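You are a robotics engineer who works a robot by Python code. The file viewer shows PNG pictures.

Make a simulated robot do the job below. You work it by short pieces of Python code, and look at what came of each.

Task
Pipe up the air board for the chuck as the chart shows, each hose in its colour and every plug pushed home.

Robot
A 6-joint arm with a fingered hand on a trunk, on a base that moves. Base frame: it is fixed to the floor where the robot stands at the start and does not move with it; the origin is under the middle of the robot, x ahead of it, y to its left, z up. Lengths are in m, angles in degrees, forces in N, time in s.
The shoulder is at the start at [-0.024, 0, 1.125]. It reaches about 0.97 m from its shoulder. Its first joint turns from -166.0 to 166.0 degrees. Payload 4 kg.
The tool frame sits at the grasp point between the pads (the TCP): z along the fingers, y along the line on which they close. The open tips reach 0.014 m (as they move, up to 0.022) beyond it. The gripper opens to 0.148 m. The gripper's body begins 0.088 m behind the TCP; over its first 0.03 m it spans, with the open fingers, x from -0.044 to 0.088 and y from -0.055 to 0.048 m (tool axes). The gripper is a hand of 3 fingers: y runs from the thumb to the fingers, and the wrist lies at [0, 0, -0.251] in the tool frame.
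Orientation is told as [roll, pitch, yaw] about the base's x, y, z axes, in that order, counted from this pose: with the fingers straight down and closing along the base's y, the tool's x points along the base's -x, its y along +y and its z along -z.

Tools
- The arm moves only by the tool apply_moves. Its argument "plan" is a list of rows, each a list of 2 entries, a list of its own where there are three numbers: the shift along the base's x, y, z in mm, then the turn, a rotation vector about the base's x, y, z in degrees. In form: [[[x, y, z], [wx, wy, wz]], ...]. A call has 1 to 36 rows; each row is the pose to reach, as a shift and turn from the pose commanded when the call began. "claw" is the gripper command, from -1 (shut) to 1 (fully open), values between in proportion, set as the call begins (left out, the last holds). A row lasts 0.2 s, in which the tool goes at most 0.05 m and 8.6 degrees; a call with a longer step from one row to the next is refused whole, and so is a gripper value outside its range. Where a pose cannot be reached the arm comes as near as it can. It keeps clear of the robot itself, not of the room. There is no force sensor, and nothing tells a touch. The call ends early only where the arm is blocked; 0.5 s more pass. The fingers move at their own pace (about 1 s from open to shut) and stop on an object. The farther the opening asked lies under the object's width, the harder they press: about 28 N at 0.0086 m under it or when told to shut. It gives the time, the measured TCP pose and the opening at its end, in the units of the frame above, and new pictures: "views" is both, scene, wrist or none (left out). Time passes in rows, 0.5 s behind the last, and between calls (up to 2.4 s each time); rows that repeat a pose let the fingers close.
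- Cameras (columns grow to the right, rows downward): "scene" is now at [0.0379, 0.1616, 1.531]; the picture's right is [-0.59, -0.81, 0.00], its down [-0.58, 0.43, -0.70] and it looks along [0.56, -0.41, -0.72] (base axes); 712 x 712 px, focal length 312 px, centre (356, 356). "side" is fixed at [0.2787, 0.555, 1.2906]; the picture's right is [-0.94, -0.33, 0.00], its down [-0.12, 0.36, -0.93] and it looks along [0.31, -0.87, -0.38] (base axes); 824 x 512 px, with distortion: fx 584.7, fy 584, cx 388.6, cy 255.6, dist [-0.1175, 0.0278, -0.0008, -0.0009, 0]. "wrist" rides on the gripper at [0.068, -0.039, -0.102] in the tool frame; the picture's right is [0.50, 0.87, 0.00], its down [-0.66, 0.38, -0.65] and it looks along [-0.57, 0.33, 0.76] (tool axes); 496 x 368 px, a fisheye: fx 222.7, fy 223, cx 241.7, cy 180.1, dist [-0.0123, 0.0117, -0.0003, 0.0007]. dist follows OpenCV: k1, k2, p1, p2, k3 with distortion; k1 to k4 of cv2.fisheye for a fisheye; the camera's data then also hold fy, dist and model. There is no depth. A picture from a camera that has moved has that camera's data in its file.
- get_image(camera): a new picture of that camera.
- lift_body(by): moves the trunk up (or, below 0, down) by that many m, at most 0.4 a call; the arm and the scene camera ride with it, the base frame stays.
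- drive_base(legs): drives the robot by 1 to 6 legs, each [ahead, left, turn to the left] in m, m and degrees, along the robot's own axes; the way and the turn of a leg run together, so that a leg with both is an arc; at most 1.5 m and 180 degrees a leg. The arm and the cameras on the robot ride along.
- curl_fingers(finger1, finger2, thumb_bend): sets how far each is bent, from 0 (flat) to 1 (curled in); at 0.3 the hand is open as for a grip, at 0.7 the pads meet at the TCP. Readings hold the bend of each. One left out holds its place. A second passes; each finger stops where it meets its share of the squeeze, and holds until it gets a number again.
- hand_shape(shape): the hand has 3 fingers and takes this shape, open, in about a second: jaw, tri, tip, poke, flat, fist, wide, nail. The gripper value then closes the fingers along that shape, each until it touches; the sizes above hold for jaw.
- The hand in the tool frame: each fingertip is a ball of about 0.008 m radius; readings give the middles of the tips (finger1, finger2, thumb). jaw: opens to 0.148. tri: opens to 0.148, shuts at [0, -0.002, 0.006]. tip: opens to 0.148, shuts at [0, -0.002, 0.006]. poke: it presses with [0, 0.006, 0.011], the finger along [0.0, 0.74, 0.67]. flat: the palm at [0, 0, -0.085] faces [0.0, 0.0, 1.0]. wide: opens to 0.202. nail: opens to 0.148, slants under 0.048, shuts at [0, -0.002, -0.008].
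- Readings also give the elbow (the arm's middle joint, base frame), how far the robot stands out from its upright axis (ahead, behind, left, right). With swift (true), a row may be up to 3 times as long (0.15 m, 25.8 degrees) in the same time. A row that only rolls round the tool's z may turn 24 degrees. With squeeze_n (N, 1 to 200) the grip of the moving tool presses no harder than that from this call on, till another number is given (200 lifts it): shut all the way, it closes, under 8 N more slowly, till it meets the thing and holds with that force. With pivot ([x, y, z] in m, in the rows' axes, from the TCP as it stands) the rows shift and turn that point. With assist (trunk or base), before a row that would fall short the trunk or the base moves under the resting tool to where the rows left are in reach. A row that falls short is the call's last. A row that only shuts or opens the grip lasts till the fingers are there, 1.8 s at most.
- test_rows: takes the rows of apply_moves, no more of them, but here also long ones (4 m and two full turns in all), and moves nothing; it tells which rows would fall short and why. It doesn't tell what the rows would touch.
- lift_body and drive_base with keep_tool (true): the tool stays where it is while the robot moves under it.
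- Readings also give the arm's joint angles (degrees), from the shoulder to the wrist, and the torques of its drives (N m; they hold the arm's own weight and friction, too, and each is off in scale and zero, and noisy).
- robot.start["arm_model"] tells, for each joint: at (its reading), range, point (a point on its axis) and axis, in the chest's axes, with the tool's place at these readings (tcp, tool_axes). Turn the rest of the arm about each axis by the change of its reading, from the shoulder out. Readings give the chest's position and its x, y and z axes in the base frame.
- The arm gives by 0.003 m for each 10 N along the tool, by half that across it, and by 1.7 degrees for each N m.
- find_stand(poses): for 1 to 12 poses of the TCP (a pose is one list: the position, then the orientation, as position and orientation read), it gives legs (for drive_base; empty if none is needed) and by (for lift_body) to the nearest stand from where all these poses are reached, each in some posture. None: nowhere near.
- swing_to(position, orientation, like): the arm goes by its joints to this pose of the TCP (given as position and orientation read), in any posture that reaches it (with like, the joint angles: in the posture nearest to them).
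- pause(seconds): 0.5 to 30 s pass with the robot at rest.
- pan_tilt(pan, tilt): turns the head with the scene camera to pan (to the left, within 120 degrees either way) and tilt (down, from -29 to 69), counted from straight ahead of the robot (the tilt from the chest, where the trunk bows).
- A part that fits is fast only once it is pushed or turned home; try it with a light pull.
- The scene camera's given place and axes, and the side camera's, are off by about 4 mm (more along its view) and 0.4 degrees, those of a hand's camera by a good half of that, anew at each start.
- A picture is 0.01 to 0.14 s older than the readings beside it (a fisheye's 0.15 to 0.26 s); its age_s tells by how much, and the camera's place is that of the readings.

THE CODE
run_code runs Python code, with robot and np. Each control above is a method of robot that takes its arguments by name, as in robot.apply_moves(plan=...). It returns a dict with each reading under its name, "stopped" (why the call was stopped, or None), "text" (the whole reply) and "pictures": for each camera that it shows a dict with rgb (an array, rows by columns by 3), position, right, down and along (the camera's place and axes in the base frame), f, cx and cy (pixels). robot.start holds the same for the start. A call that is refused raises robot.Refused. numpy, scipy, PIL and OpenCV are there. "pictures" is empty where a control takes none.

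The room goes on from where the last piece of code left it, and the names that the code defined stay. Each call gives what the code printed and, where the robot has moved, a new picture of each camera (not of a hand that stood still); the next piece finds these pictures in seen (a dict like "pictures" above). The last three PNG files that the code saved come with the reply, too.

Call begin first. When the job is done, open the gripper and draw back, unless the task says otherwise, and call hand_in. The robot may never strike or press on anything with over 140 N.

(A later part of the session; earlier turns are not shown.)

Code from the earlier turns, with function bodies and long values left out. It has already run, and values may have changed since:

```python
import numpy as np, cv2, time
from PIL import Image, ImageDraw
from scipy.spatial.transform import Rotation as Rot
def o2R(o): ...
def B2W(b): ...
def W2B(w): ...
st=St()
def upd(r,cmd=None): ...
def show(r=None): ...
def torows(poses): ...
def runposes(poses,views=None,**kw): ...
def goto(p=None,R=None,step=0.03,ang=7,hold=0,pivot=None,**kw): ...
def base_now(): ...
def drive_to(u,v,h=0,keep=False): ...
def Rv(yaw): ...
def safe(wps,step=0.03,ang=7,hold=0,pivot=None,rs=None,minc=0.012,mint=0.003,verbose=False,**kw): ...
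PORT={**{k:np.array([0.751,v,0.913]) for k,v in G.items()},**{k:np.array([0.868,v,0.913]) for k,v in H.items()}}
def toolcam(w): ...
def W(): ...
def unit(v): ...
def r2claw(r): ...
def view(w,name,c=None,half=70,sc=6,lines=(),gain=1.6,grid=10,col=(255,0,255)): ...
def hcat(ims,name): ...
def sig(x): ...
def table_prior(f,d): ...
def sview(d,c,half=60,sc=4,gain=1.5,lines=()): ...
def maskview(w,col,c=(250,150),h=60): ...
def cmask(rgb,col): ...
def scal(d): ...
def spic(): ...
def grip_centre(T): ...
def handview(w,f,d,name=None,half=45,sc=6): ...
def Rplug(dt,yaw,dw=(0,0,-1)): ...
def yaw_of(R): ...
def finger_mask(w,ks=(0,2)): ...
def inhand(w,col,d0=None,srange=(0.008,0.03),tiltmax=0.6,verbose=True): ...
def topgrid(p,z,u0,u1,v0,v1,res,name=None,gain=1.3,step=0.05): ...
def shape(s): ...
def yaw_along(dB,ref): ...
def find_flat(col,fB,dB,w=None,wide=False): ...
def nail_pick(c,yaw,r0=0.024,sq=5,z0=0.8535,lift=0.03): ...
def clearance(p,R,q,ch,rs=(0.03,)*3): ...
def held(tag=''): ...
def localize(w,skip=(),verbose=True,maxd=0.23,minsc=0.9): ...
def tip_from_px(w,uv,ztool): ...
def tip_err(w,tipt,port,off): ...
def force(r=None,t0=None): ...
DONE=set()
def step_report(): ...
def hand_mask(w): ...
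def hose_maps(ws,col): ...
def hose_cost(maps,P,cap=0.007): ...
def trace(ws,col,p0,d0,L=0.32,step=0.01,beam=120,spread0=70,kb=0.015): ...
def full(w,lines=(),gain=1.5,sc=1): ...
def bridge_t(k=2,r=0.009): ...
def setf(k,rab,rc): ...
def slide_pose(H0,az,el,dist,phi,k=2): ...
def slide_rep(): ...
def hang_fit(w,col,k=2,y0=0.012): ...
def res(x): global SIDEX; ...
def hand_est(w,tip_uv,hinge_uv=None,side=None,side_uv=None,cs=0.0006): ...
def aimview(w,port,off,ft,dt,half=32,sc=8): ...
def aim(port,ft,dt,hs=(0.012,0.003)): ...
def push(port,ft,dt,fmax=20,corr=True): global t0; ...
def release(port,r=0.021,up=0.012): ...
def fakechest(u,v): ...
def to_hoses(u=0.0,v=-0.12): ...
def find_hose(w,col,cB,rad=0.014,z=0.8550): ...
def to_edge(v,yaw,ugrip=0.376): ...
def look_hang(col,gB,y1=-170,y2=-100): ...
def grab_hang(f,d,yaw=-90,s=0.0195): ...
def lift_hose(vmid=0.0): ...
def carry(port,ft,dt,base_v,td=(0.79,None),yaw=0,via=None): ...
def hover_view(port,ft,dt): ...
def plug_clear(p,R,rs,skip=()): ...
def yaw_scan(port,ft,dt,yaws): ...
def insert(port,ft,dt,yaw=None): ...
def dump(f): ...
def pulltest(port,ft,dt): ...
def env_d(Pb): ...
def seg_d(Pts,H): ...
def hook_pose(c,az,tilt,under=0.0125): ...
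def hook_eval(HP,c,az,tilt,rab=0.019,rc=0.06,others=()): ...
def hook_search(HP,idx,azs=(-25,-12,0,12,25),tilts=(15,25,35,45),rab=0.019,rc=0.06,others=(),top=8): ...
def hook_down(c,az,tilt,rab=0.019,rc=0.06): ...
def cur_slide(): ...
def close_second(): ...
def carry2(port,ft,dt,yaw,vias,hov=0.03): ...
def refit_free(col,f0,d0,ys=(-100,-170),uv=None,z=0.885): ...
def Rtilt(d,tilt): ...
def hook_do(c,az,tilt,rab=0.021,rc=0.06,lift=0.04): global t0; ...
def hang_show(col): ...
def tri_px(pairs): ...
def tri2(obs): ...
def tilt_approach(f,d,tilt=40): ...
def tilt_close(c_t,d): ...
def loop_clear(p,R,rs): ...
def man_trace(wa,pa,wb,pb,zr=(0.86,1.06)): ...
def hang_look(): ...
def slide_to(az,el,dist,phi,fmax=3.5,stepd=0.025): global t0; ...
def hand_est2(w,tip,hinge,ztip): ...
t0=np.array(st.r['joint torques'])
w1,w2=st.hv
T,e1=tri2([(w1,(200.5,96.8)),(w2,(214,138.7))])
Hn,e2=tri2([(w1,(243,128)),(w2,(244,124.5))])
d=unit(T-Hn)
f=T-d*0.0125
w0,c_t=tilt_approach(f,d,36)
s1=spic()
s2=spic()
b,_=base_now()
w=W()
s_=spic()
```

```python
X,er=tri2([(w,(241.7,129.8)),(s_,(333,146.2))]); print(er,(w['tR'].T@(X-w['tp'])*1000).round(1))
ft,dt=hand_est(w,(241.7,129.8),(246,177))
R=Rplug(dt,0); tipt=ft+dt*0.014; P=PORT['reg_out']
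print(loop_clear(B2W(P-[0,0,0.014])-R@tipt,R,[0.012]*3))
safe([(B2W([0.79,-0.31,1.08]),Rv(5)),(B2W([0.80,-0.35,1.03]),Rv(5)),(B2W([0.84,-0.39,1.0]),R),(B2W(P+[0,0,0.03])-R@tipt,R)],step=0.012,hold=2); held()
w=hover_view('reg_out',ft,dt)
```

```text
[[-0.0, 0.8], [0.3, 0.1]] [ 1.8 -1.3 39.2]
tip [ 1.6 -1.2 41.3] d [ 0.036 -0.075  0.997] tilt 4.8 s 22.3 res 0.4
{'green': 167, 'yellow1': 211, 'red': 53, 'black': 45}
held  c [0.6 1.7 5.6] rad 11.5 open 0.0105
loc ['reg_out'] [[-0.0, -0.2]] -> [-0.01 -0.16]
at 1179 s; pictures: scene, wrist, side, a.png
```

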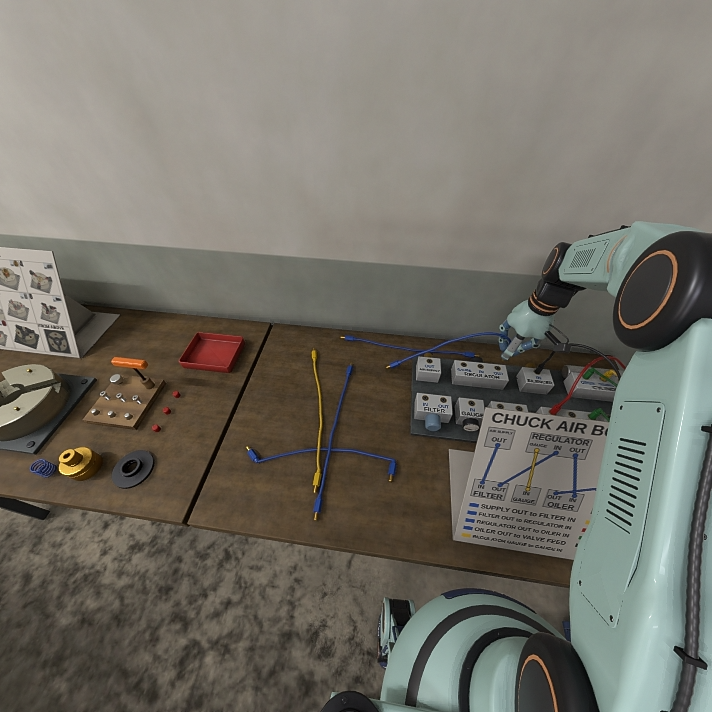

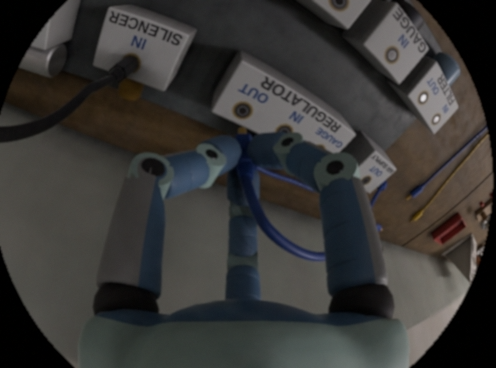

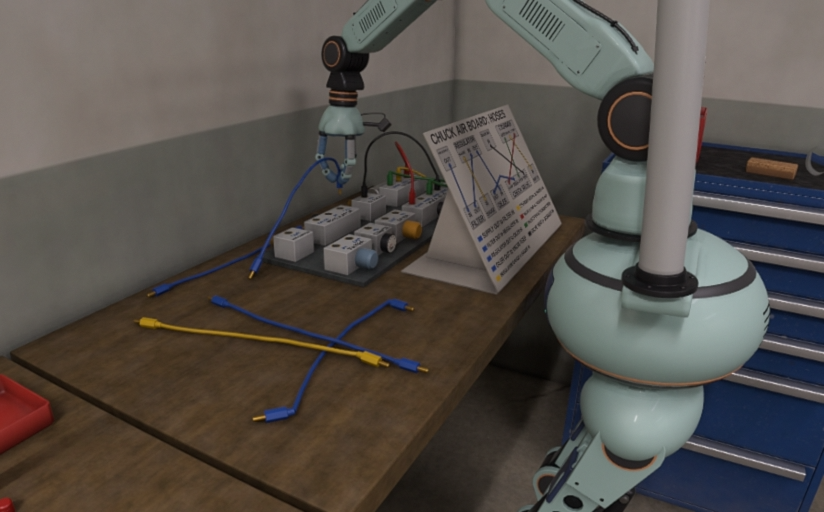

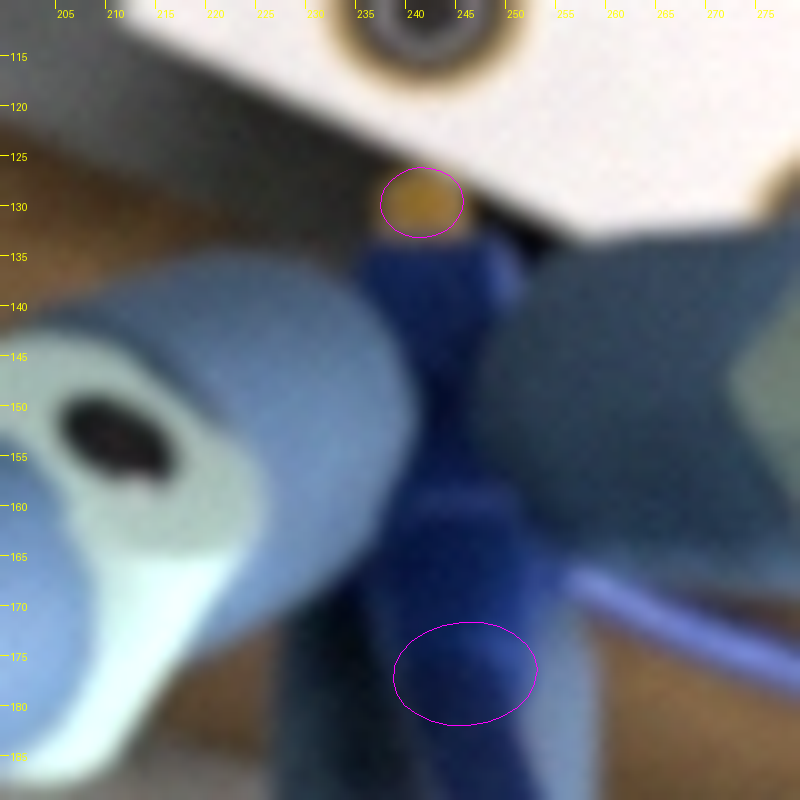

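```python
ft,dt=hand_est2(w,(241.7,129.8),(246,177),0.040)
print(insert('reg_out',ft,dt,0)); show()
```

```text
tip [ 2.  -1.4 40. ] d [ 0.024 -0.066  0.998]
held  c [0.6 1.7 5.6] rad 11.5 open 0.0109
loc ['reg_out'] [[-0.3, 0.9]] -> [-0.29  0.92]
err [ 1.4 -1.4 31.5]
loc ['reg_out'] [[-1.1, -0.5]] -> [-1.08 -0.45]
err [ 0.3  0.6 12.2]
no ports seen
err [1.1 1.2 2.5]
no ports seen
err [-2.025  -0.6594  2.1516]
STOP/ERR None 0.012767724699728082 0.38825652908589836
push depth:F 0.6:1(-0,-0) 0.9:1(0,0) 3.8:2(0,1) 4.7:4(0,1) 4.4:5(0,1) 8.3:3(-0,2) 8.7:6(-0,2) 9.4:8(-1,1) 9.9:10(-1,2) 11.1:14(-1,1) 13.4:12(-1,2) 15.5:12(1,2) 15.7:15(2,1) 15.9:19(-0,1) 16.2:23(-2,1)
held  c [1.2 0.7 4.2] rad 11.3 open 0.0117
pull depth:F 16.3:24 16.2:22 16.1:19 15.9:15 15.7:12 15.7:11 15.5:8 15.4:5 15.2:5 15.1:2 15.8:32 15.5:25 NOT SURE
False
t 1196.0 B [ 0.8741 -0.4164  0.9308] ori [3.6, -1.8, -10.0] open 0.0125 bend [0.69, 0.69, 0.68] q [9.9, 48.5, 0.0, 76.6, 5.9, 50.1, -103.6] stop None
at 1196 s; pictures: scene, wrist, side, a.png
```

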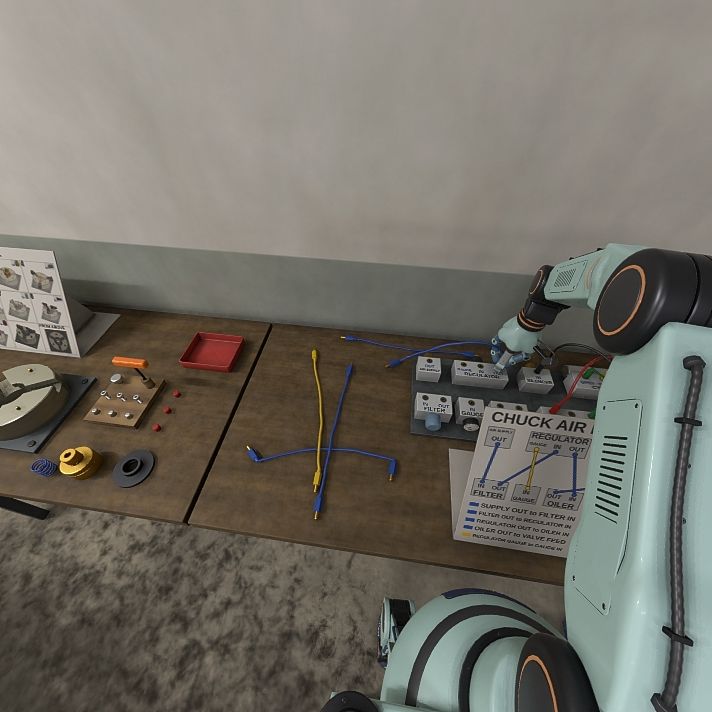

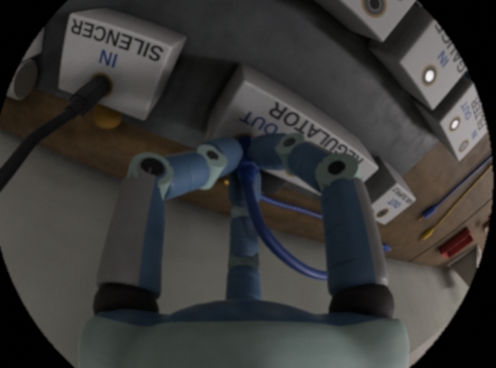

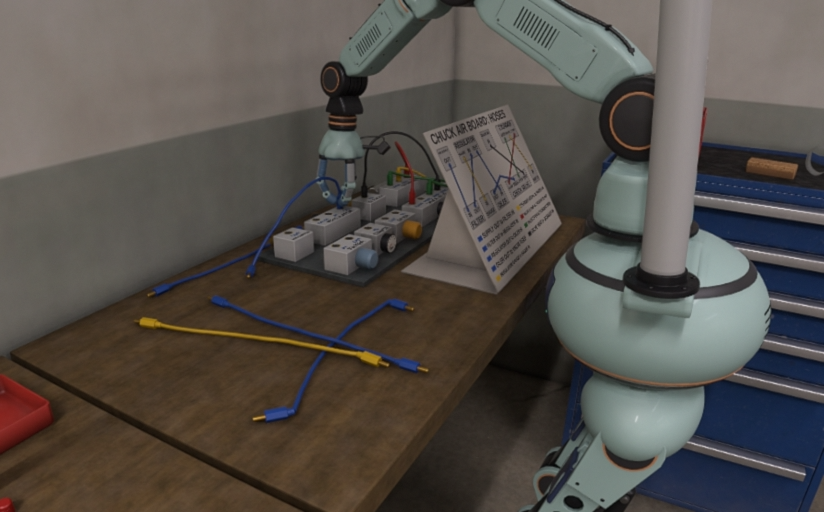

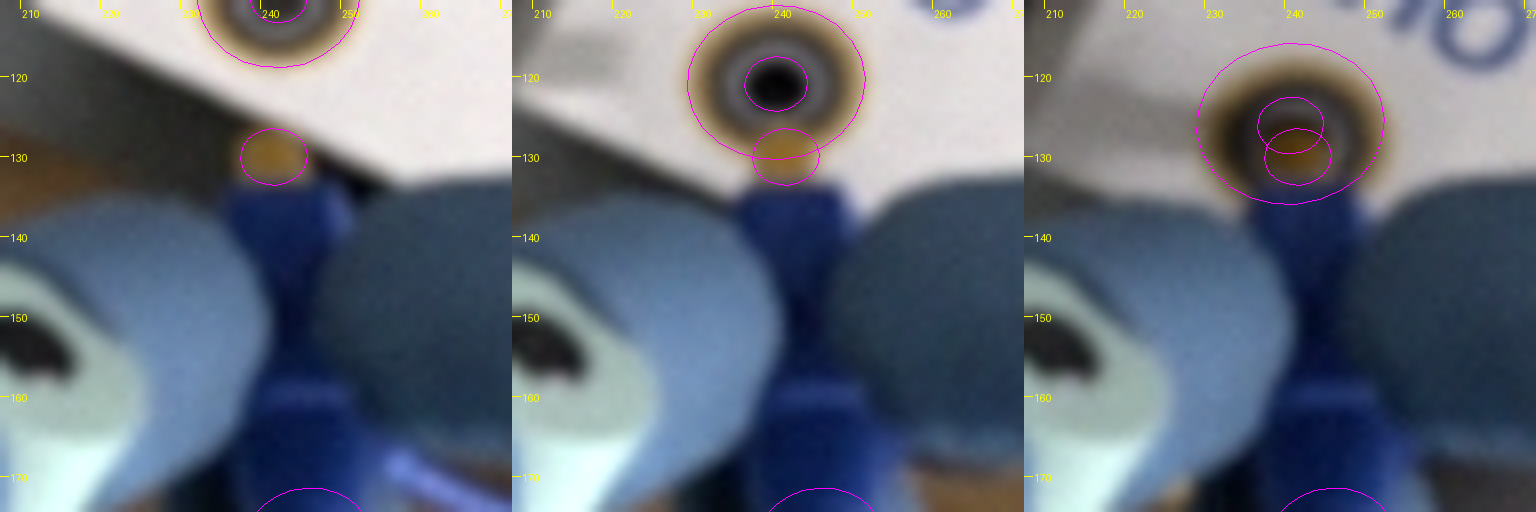

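```python
dump(upd); dump(runposes)
print(st.cp-st.p,force(t0=t0))
for k in range(12):
    F=force(t0=t0)
    if F[2]<1.0: break
    goto(st.cp+[0,0,min(0.004,max(0.001,F[2]/2500))]); print(round(force(t0=t0)[2],1),((st.cp-st.p)*1000).round(1))
```

```text
r st =>r np array + NULL|self r 'position' <binary_subscr> ()1 st =>p o2R + NULL r 'orientation' <binary_subscr> ()1 st =>R np array + NULL|self r 'joint angles' <binary_subscr> ()1 st =>q 
 cmd <pop_jump_if_no to L1> st p copy + NULL|self ()0 st =>cp st R copy + NULL|self ()0 st =>cR 
 r <return_value> 
 cmd <unpack_sequenc> st =>cp st =>cR 
 r <return_value>

 0 =>i 
 i len + NULL poses ()1 <compare_op bool(<)> <extended_arg> <pop_jump_if_fa to L7> 
 0 =>n 
 i, n <binary_op +> len + NULL poses ()1 <compare_op bool(<)> <pop_jump_if_fa to L3> n 36 <compare_op bool(<)> <pop_jump_if_fa to L3> np linalg norm + NULL|self Rot from_matrix + NULL|self poses, i n <binary_op +> <binary_subscr> 1 <binary_subscr> st cR T <binary_op @> ()1 as_rotvec + NULL|self True ('degrees',) ()1 ()1 150 <compare_op bool(<)> <pop_jump_if_fa to L3> n 1 <binary_op +=> =>n, i n <binary_op +> len + NULL poses ()1 <compare_op bool(<)> <pop_jump_if_fa to L3> n 36 <compare_op bool(<)> <pop_jump_if_fa to L3> np linalg norm + NULL|self Rot from_matrix + NULL|self poses, i n <binary_op +> <binary_subscr> 1 <binary_subscr> st cR T <binary_op @> ()1 as_rotvec + NULL|self True ('degrees',) ()1 ()1 150 <compare_op bool(<)> <pop_jump_if_fa to L3> <jump_backward to L2> 
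 poses, i i, n <binary_op +> <binary_slice> =>ch, i n <binary_op +=> =>i 
 dict + NULL kw ()1 =>k 
 views <to_bool> <pop_jump_if_fa to L4> i len + NULL poses ()1 <compare_op bool(>=)> <pop_jump_if_fa to L4> views, k 'views' =>_SUBSCR 
 robot apply_moves () 'plan' torows + NULL ch ()1 <build_map> k <dict_merge> ()1 =>r 
 np linalg norm + NULL|self np array + NULL|self r 'position' <binary_subscr> ()1 ch -1 <binary_subscr> 0 <binary_subscr> <binary_op -> ()1 =>err np linalg norm + NULL|self Rot from_matrix + NULL|self o2R + NULL r 'orientation' <binary_subscr> ()1 ch -1 <binary_subscr> 1 <binary_subscr> T <binary_op @> ()1 as_rotvec + NULL|self True ('degrees',) ()1 ()1 =>ea 
 r 'stopped' <binary_subscr> <to_bool> <pop_jump_if_tr to L5> err 0.012 <compare_op bool(>)> <pop_jump_if_tr to L5> ea 5 <compare_op bool(>)> <pop_jump_if_fa to L6> 
 print + NULL 'STOP/ERR' r 'stopped' <binary_subscr> err, ea ()4 upd + NULL r ()1 True st =>bad r <return_value> 
 upd + NULL r, ch -1 <binary_subscr> ()2 False st =>bad 
 i len + NULL poses ()1 <compare_op bool(<)> <pop_jump_if_fa to L7> <extended_arg> <jump_backward to L1> 
 r <return_value>
[-0.0007 -0.0006 -0.0008] [-0.5588  1.1307 24.7231]
16.8 [ 0.1 -0.3  4.2]
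7.5 [ 0.1 -0.4  7.7]
2.7 [-0.8 -0.6 10.1]
-1.0 [-0.8 -0.7 11. ]
at 1198 s; pictures: scene, wrist, side
```

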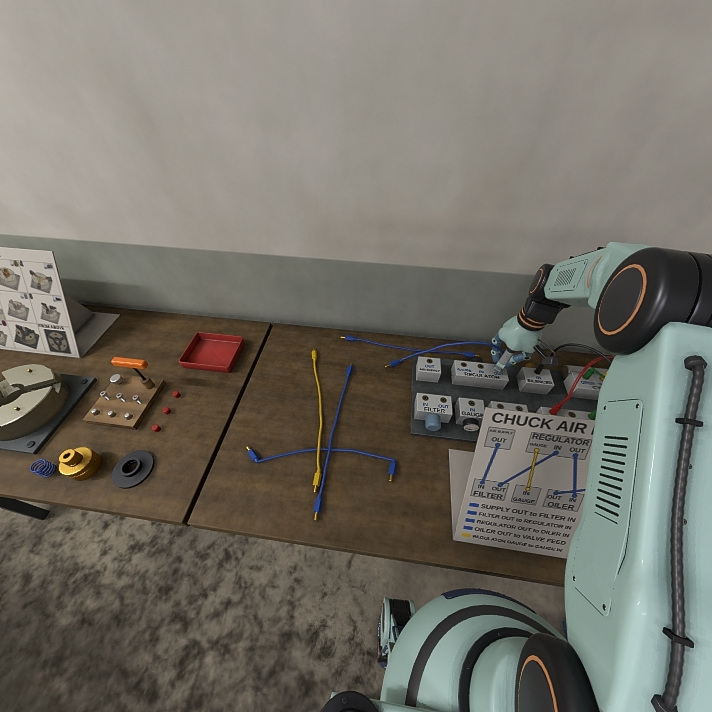

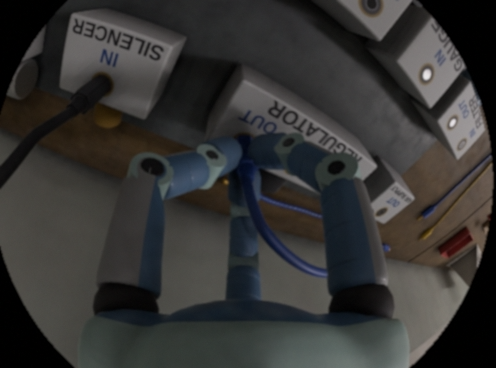

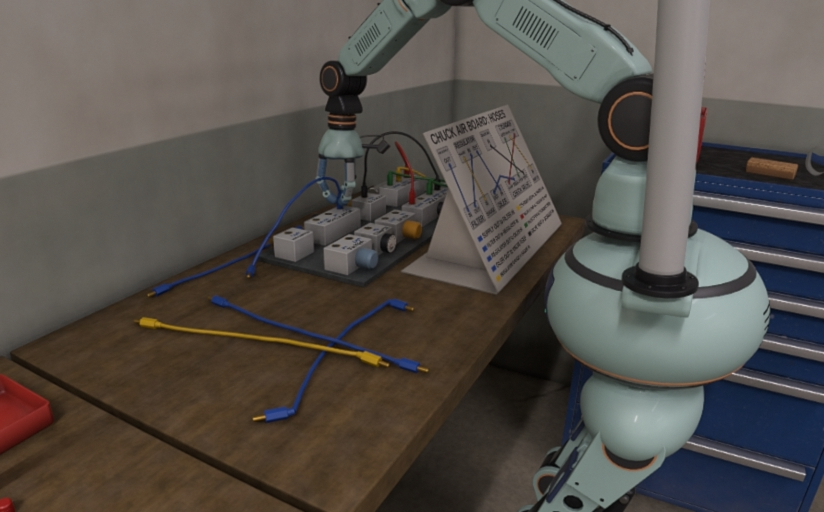

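```python
st.cp=st.p+np.array([0,0,0.0002])
def runposes(poses,views=None,**kw):
    i=0
    while i<len(poses):
        n=0
        while i+n<len(poses) and n<36 and np.linalg.norm(Rot.from_matrix(poses[i+n][1]@st.cR.T).as_rotvec(degrees=True))<150: n+=1
        ch=poses[i:i+n]; i+=n; k=dict(kw)
        if views and i>=len(poses): k['views']=views
        r=robot.apply_moves(plan=torows(ch),**k)
        err=np.linalg.norm(np.array(r['position'])-ch[-1][0]); ea=np.linalg.norm(Rot.from_matrix(o2R(r['orientation'])@ch[-1][1].T).as_rotvec(degrees=True))
        if r['stopped'] or err>0.02 or ea>5:
            print('STOP/ERR',r['stopped'],err,ea); upd(r); st.bad=True; return r
        upd(r,ch[-1]); st.bad=False
    return r
if pulltest('reg_out',ft,dt):
    DONE.add('reg_out'); hcat([release('reg_out')],'a.png')
print((st.cp-st.p)*1000); show()
```

```text
pull depth:F 15.2:3 15.1:-1 15.0:-3 15.4:-9 15.4:8 15.1:1 HOLDS
[-0.3  1.   0.6]
t 1202.8 B [ 0.8746 -0.4173  0.9418] ori [3.6, -1.4, -10.0] open 0.0263 bend [0.63, 0.63, 0.63] q [10.0, 47.4, 0.0, 76.3, 5.7, 51.8, -103.3] stop None
at 1203 s; pictures: scene, wrist, side, a.png
```

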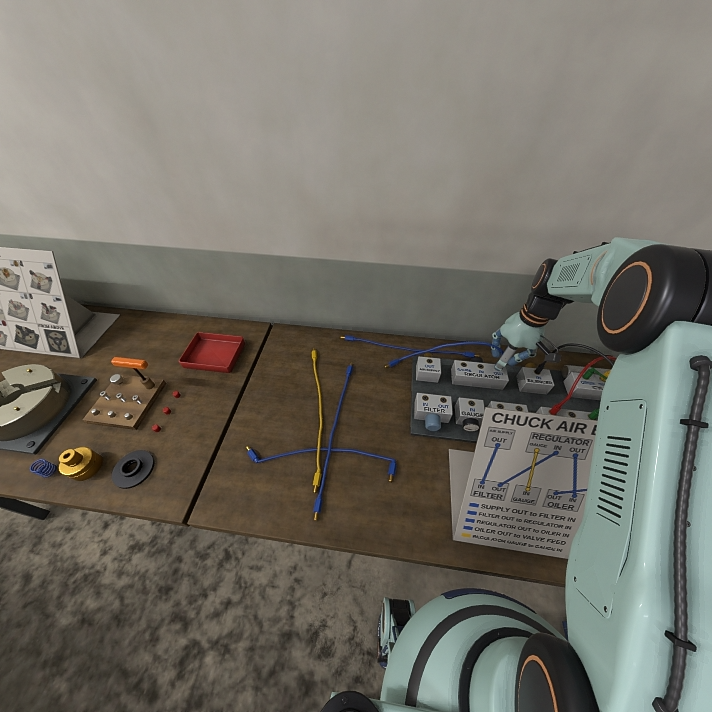

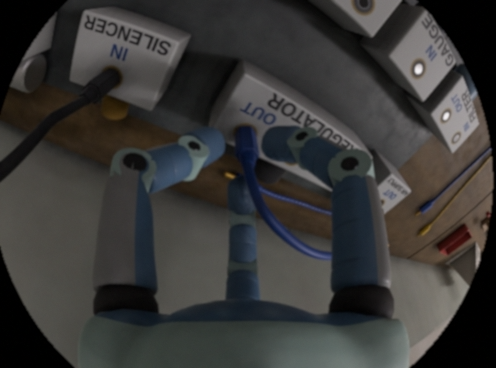

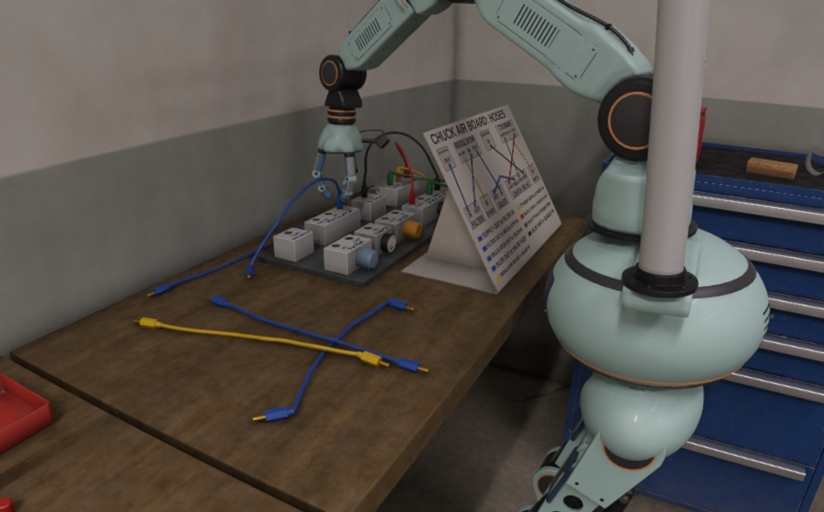

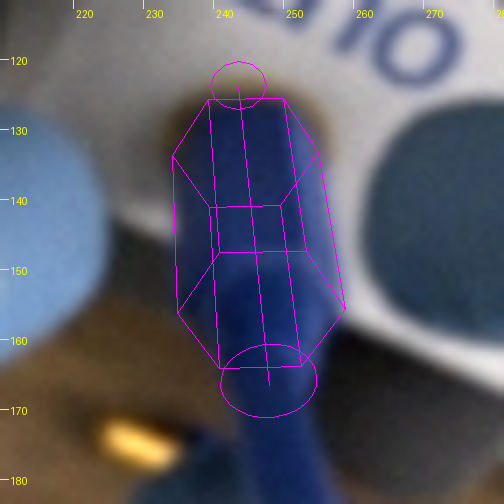

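```python
goto(claw=r2claw(0.03),hold=2)
goto(st.cp+[0,0,0.10],step=0.012,hold=1)
goto(claw=0.6,hold=2)
safe([(B2W([0.90,-0.29,1.05]),Rv(-60))],step=0.03,ang=8,hold=2)
wa=W()
safe([(B2W([0.86,-0.29,1.05]),Rv(-180))],step=0.03,ang=8,hold=2)
wb=W()
HP,cs,nv=trace([wa,wb],'blue',B2W(PORT['reg_out']+[0,0,0.036]),B2W(unit(np.array([0.03,0.25,1]))),L=0.29,spread0=25,kb=0.015)
for p_,c_,n_ in list(zip(HP,cs,nv))[::2]: print(np.round(W2B(p_),4),np.round(c_,2),n_)
hcat([full(wa,[HP],sc=2,gain=2),full(wb,[HP],sc=2,gain=2)],'a.png')
```

```text
[ 0.8729 -0.4143  0.9423] 4.12 1.0
[ 0.8755 -0.4053  0.96  ] 7.7 2.0
[ 0.8808 -0.3912  0.9728] 1.67 2.0
[ 0.8849 -0.3728  0.9788] 2.48 2.0
[ 0.8868 -0.3529  0.9786] 4.83 2.0
[ 0.8884 -0.3334  0.9747] 3.89 2.0
[ 0.8909 -0.3144  0.9691] 6.74 2.0
[ 0.8932 -0.296   0.9615] 5.64 2.0
[ 0.8958 -0.2789  0.9516] 1.28 2.0
[ 0.8978 -0.2624  0.9405] 0.56 2.0
[ 0.8986 -0.2463  0.9286] 0.73 2.0
[ 0.9    -0.2298  0.9174] 6.1 2.0
[ 0.9024 -0.2146  0.9047] 1.49 2.0
[ 0.9041 -0.1992  0.892 ] 1.55 2.0
[ 0.9053 -0.1834  0.8798] 2.27 2.0
at 1214 s; pictures: scene, wrist, side, a.png
```

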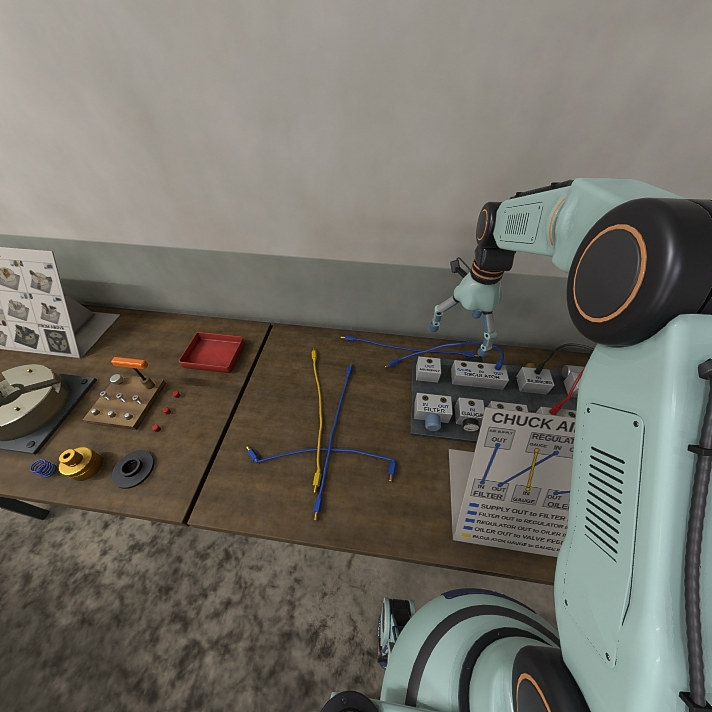

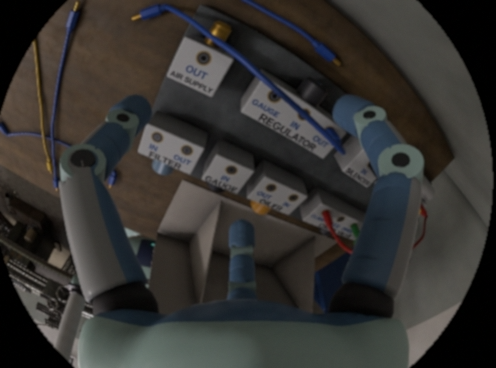

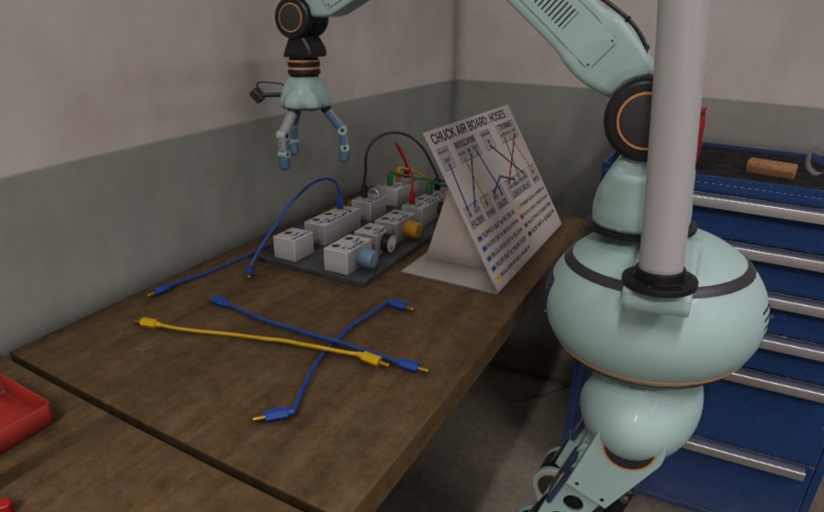

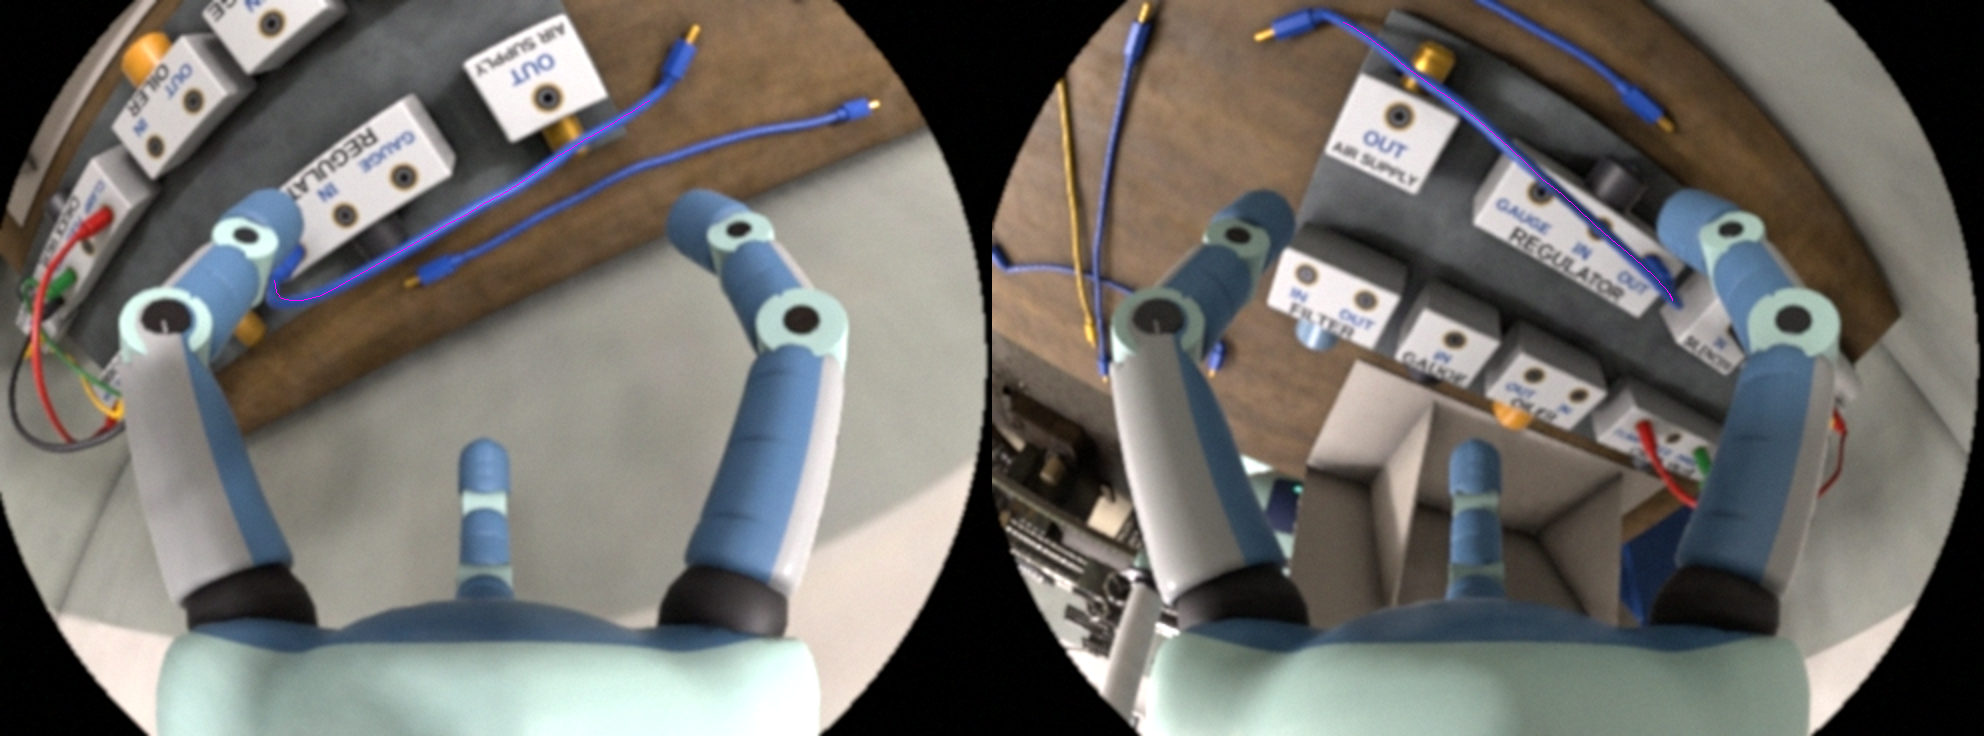

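```python
H0=B2W(PORT['reg_out']+[0,0,0.035])
hook_do(HP[13],83,25,rab=0.024,lift=0.04); Image.open('a.png').save('b.png')
setf(2,None,0.03)
ok=slide_to(96,28,0.24,35)
w1=W()
if ok:
    setf(2,None,0.04)
    ok=slide_to(96,29,0.275,15)
w2=W()
hcat([view(w_,None,c=(230,135),half=90,sc=4,gain=2,grid=0) for w_ in (w1,w2)],'a.png')
```

```text
[ 0.4327  0.4401 -0.6169]
[ 0.5612 -0.1041 -0.587 ] [[6.3, 3.9, 5.3], [-7.3, 3.8, 5.0], [0.7, -62.7, 6.1]]
d 0.146 dF [-0.3 -0.8 -0.8] | d 0.169 dF [ 0.1 -0.2  0. ] | d 0.191 dF [ 0.5 -0.5 -0.5] | d 0.215 dF [-0.1 -0.5 -0.3] | d 0.239 dF [0.4 0.7 0.9] | 
d 0.256 dF [-0.9 -0.6  0.7] | d 0.272 dF [-0.7 -0.2 -0.9] |
at 1235 s; pictures: scene, wrist, side, b.png, a.png
```

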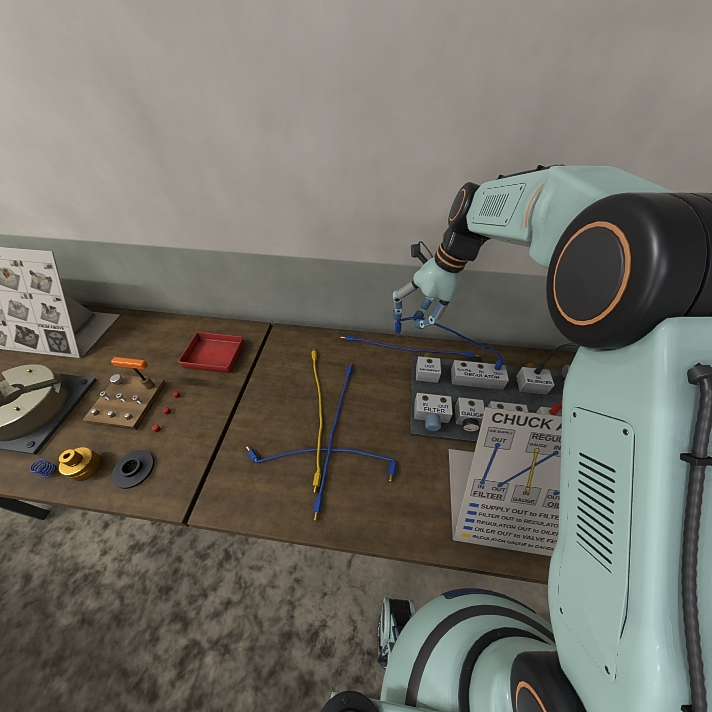

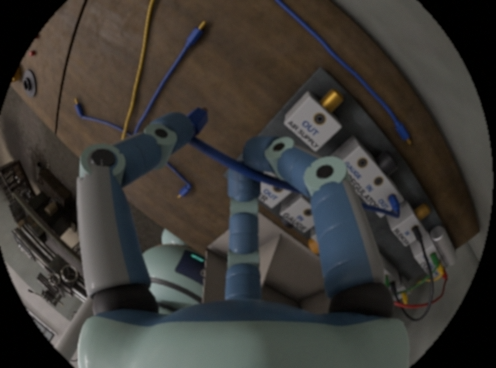

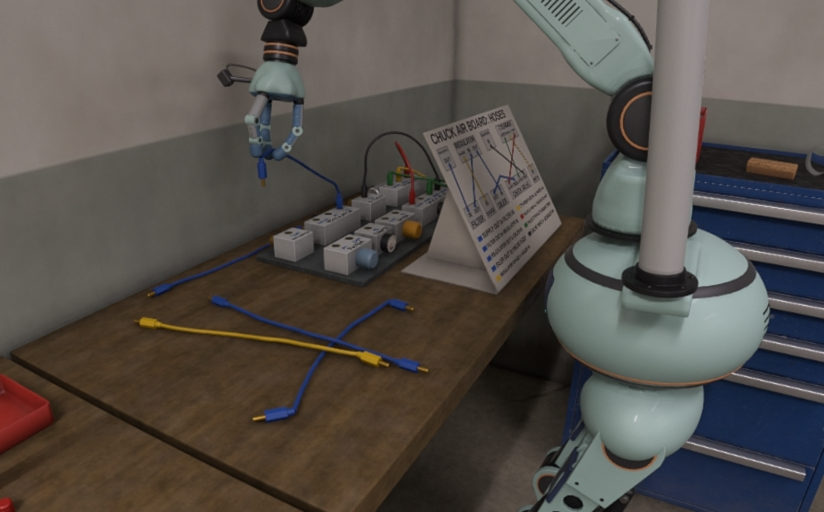

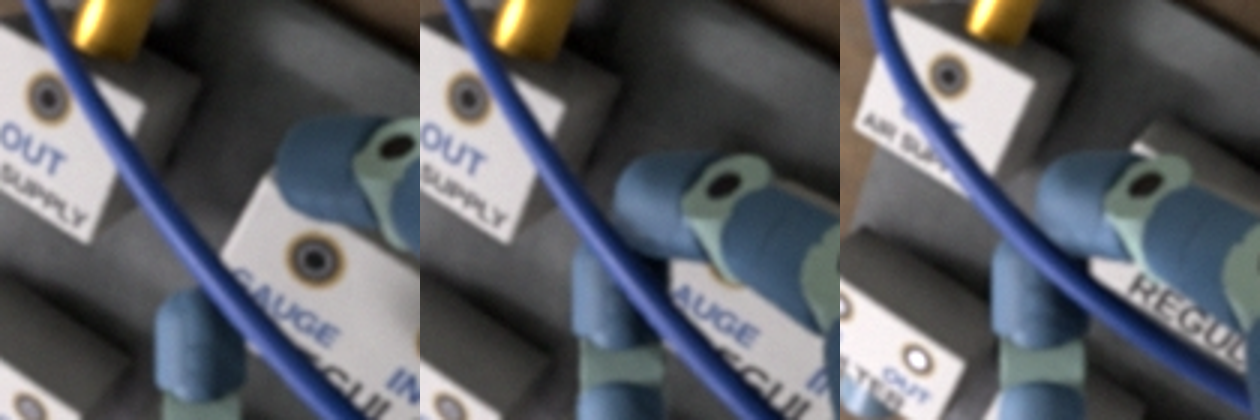

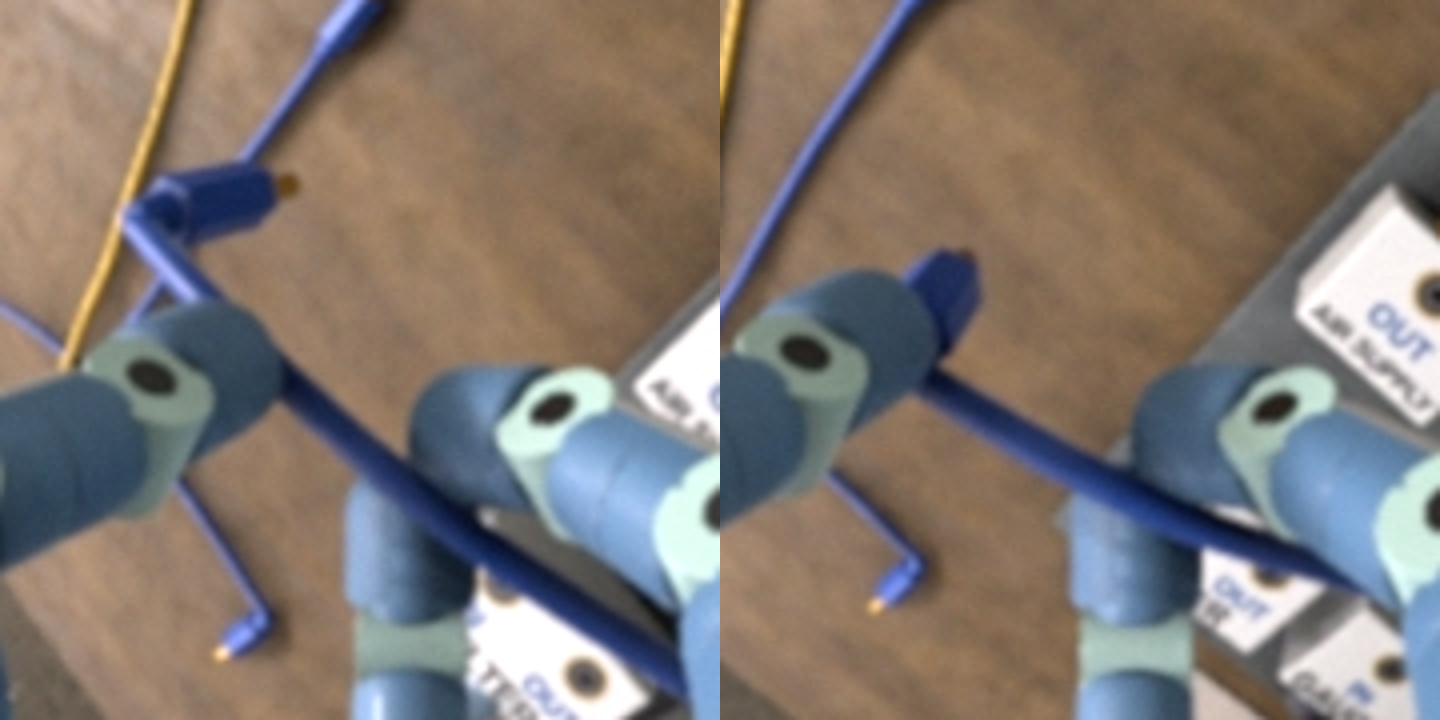

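```python
ok=slide_to(96,30,0.288,15)
ok=ok and slide_to(96,31,0.294,0); goto(hold=2)
hang_look();
```

```text
d 0.286 dF [-0.2  2.2  1.1] | 
d 0.289 dF [-0.5  0.2  0.3] | d 0.293 dF [ 0.3  0.6 -0.5] |
at 1242 s; pictures: scene, wrist, side, a.png
```

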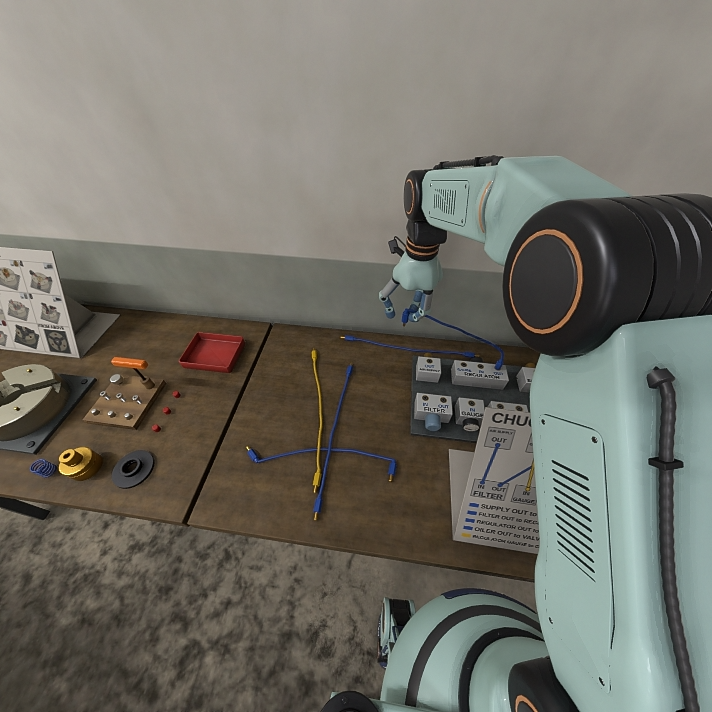

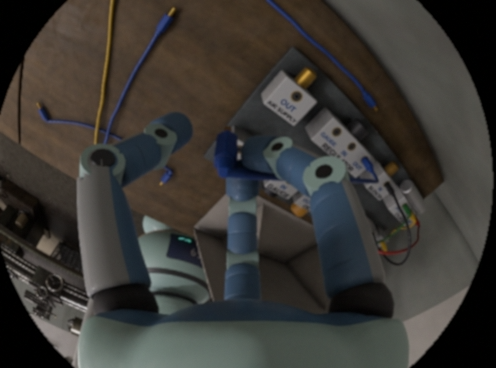

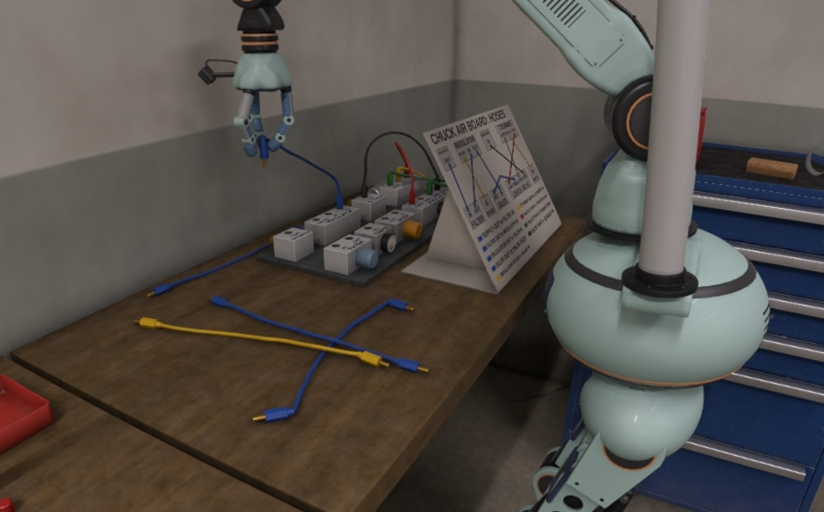

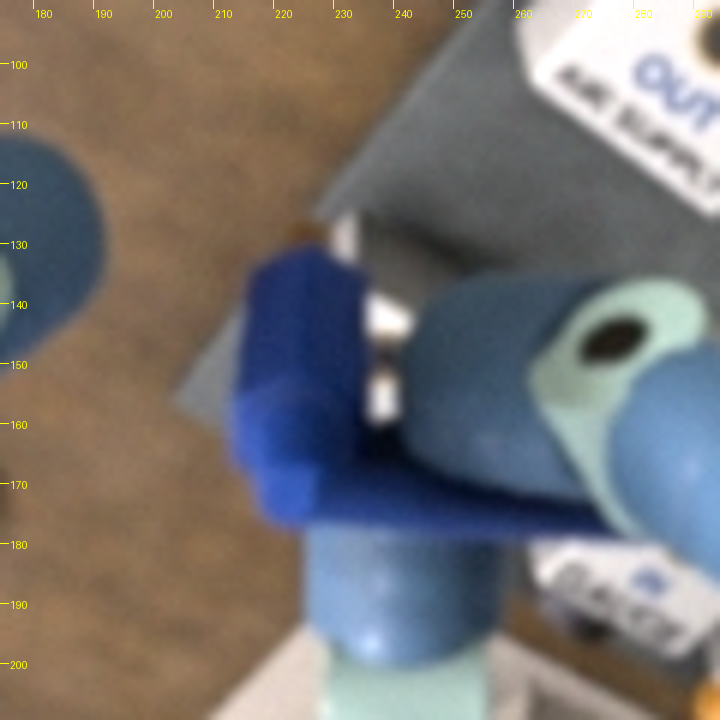

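```python
ok=slide_to(96,31.5,0.297,0); goto(hold=1)
w0=W()
w=close_second(); s_=spic()
hcat([view(toolcam(w0),None,c=(235,150),half=50,sc=4,gain=2),view(toolcam(w),None,c=(240,150),half=40,sc=8,gain=2.2,grid=5),sview(s_,st.p,25,12)],'a.png')
```

```text
d 0.295 dF [ 0.2 -0.1  0.5] | 
[[7.5, 4.1, 6.5], [-6.5, 4.1, 5.3], [-0.1, -32.6, 9.3]]
[[7.5, 4.1, 6.5], [-6.1, 4.0, 4.5], [0.3, -22.5, 9.2]]
[[4.9, 4.8, 5.8], [-4.8, 7.1, 4.4], [0.0, -16.7, 8.4]]
held  c [-2.6 -4.8  6.2] rad 12.2 open 0.0044
at 1249 s; pictures: scene, wrist, side, a.png
```

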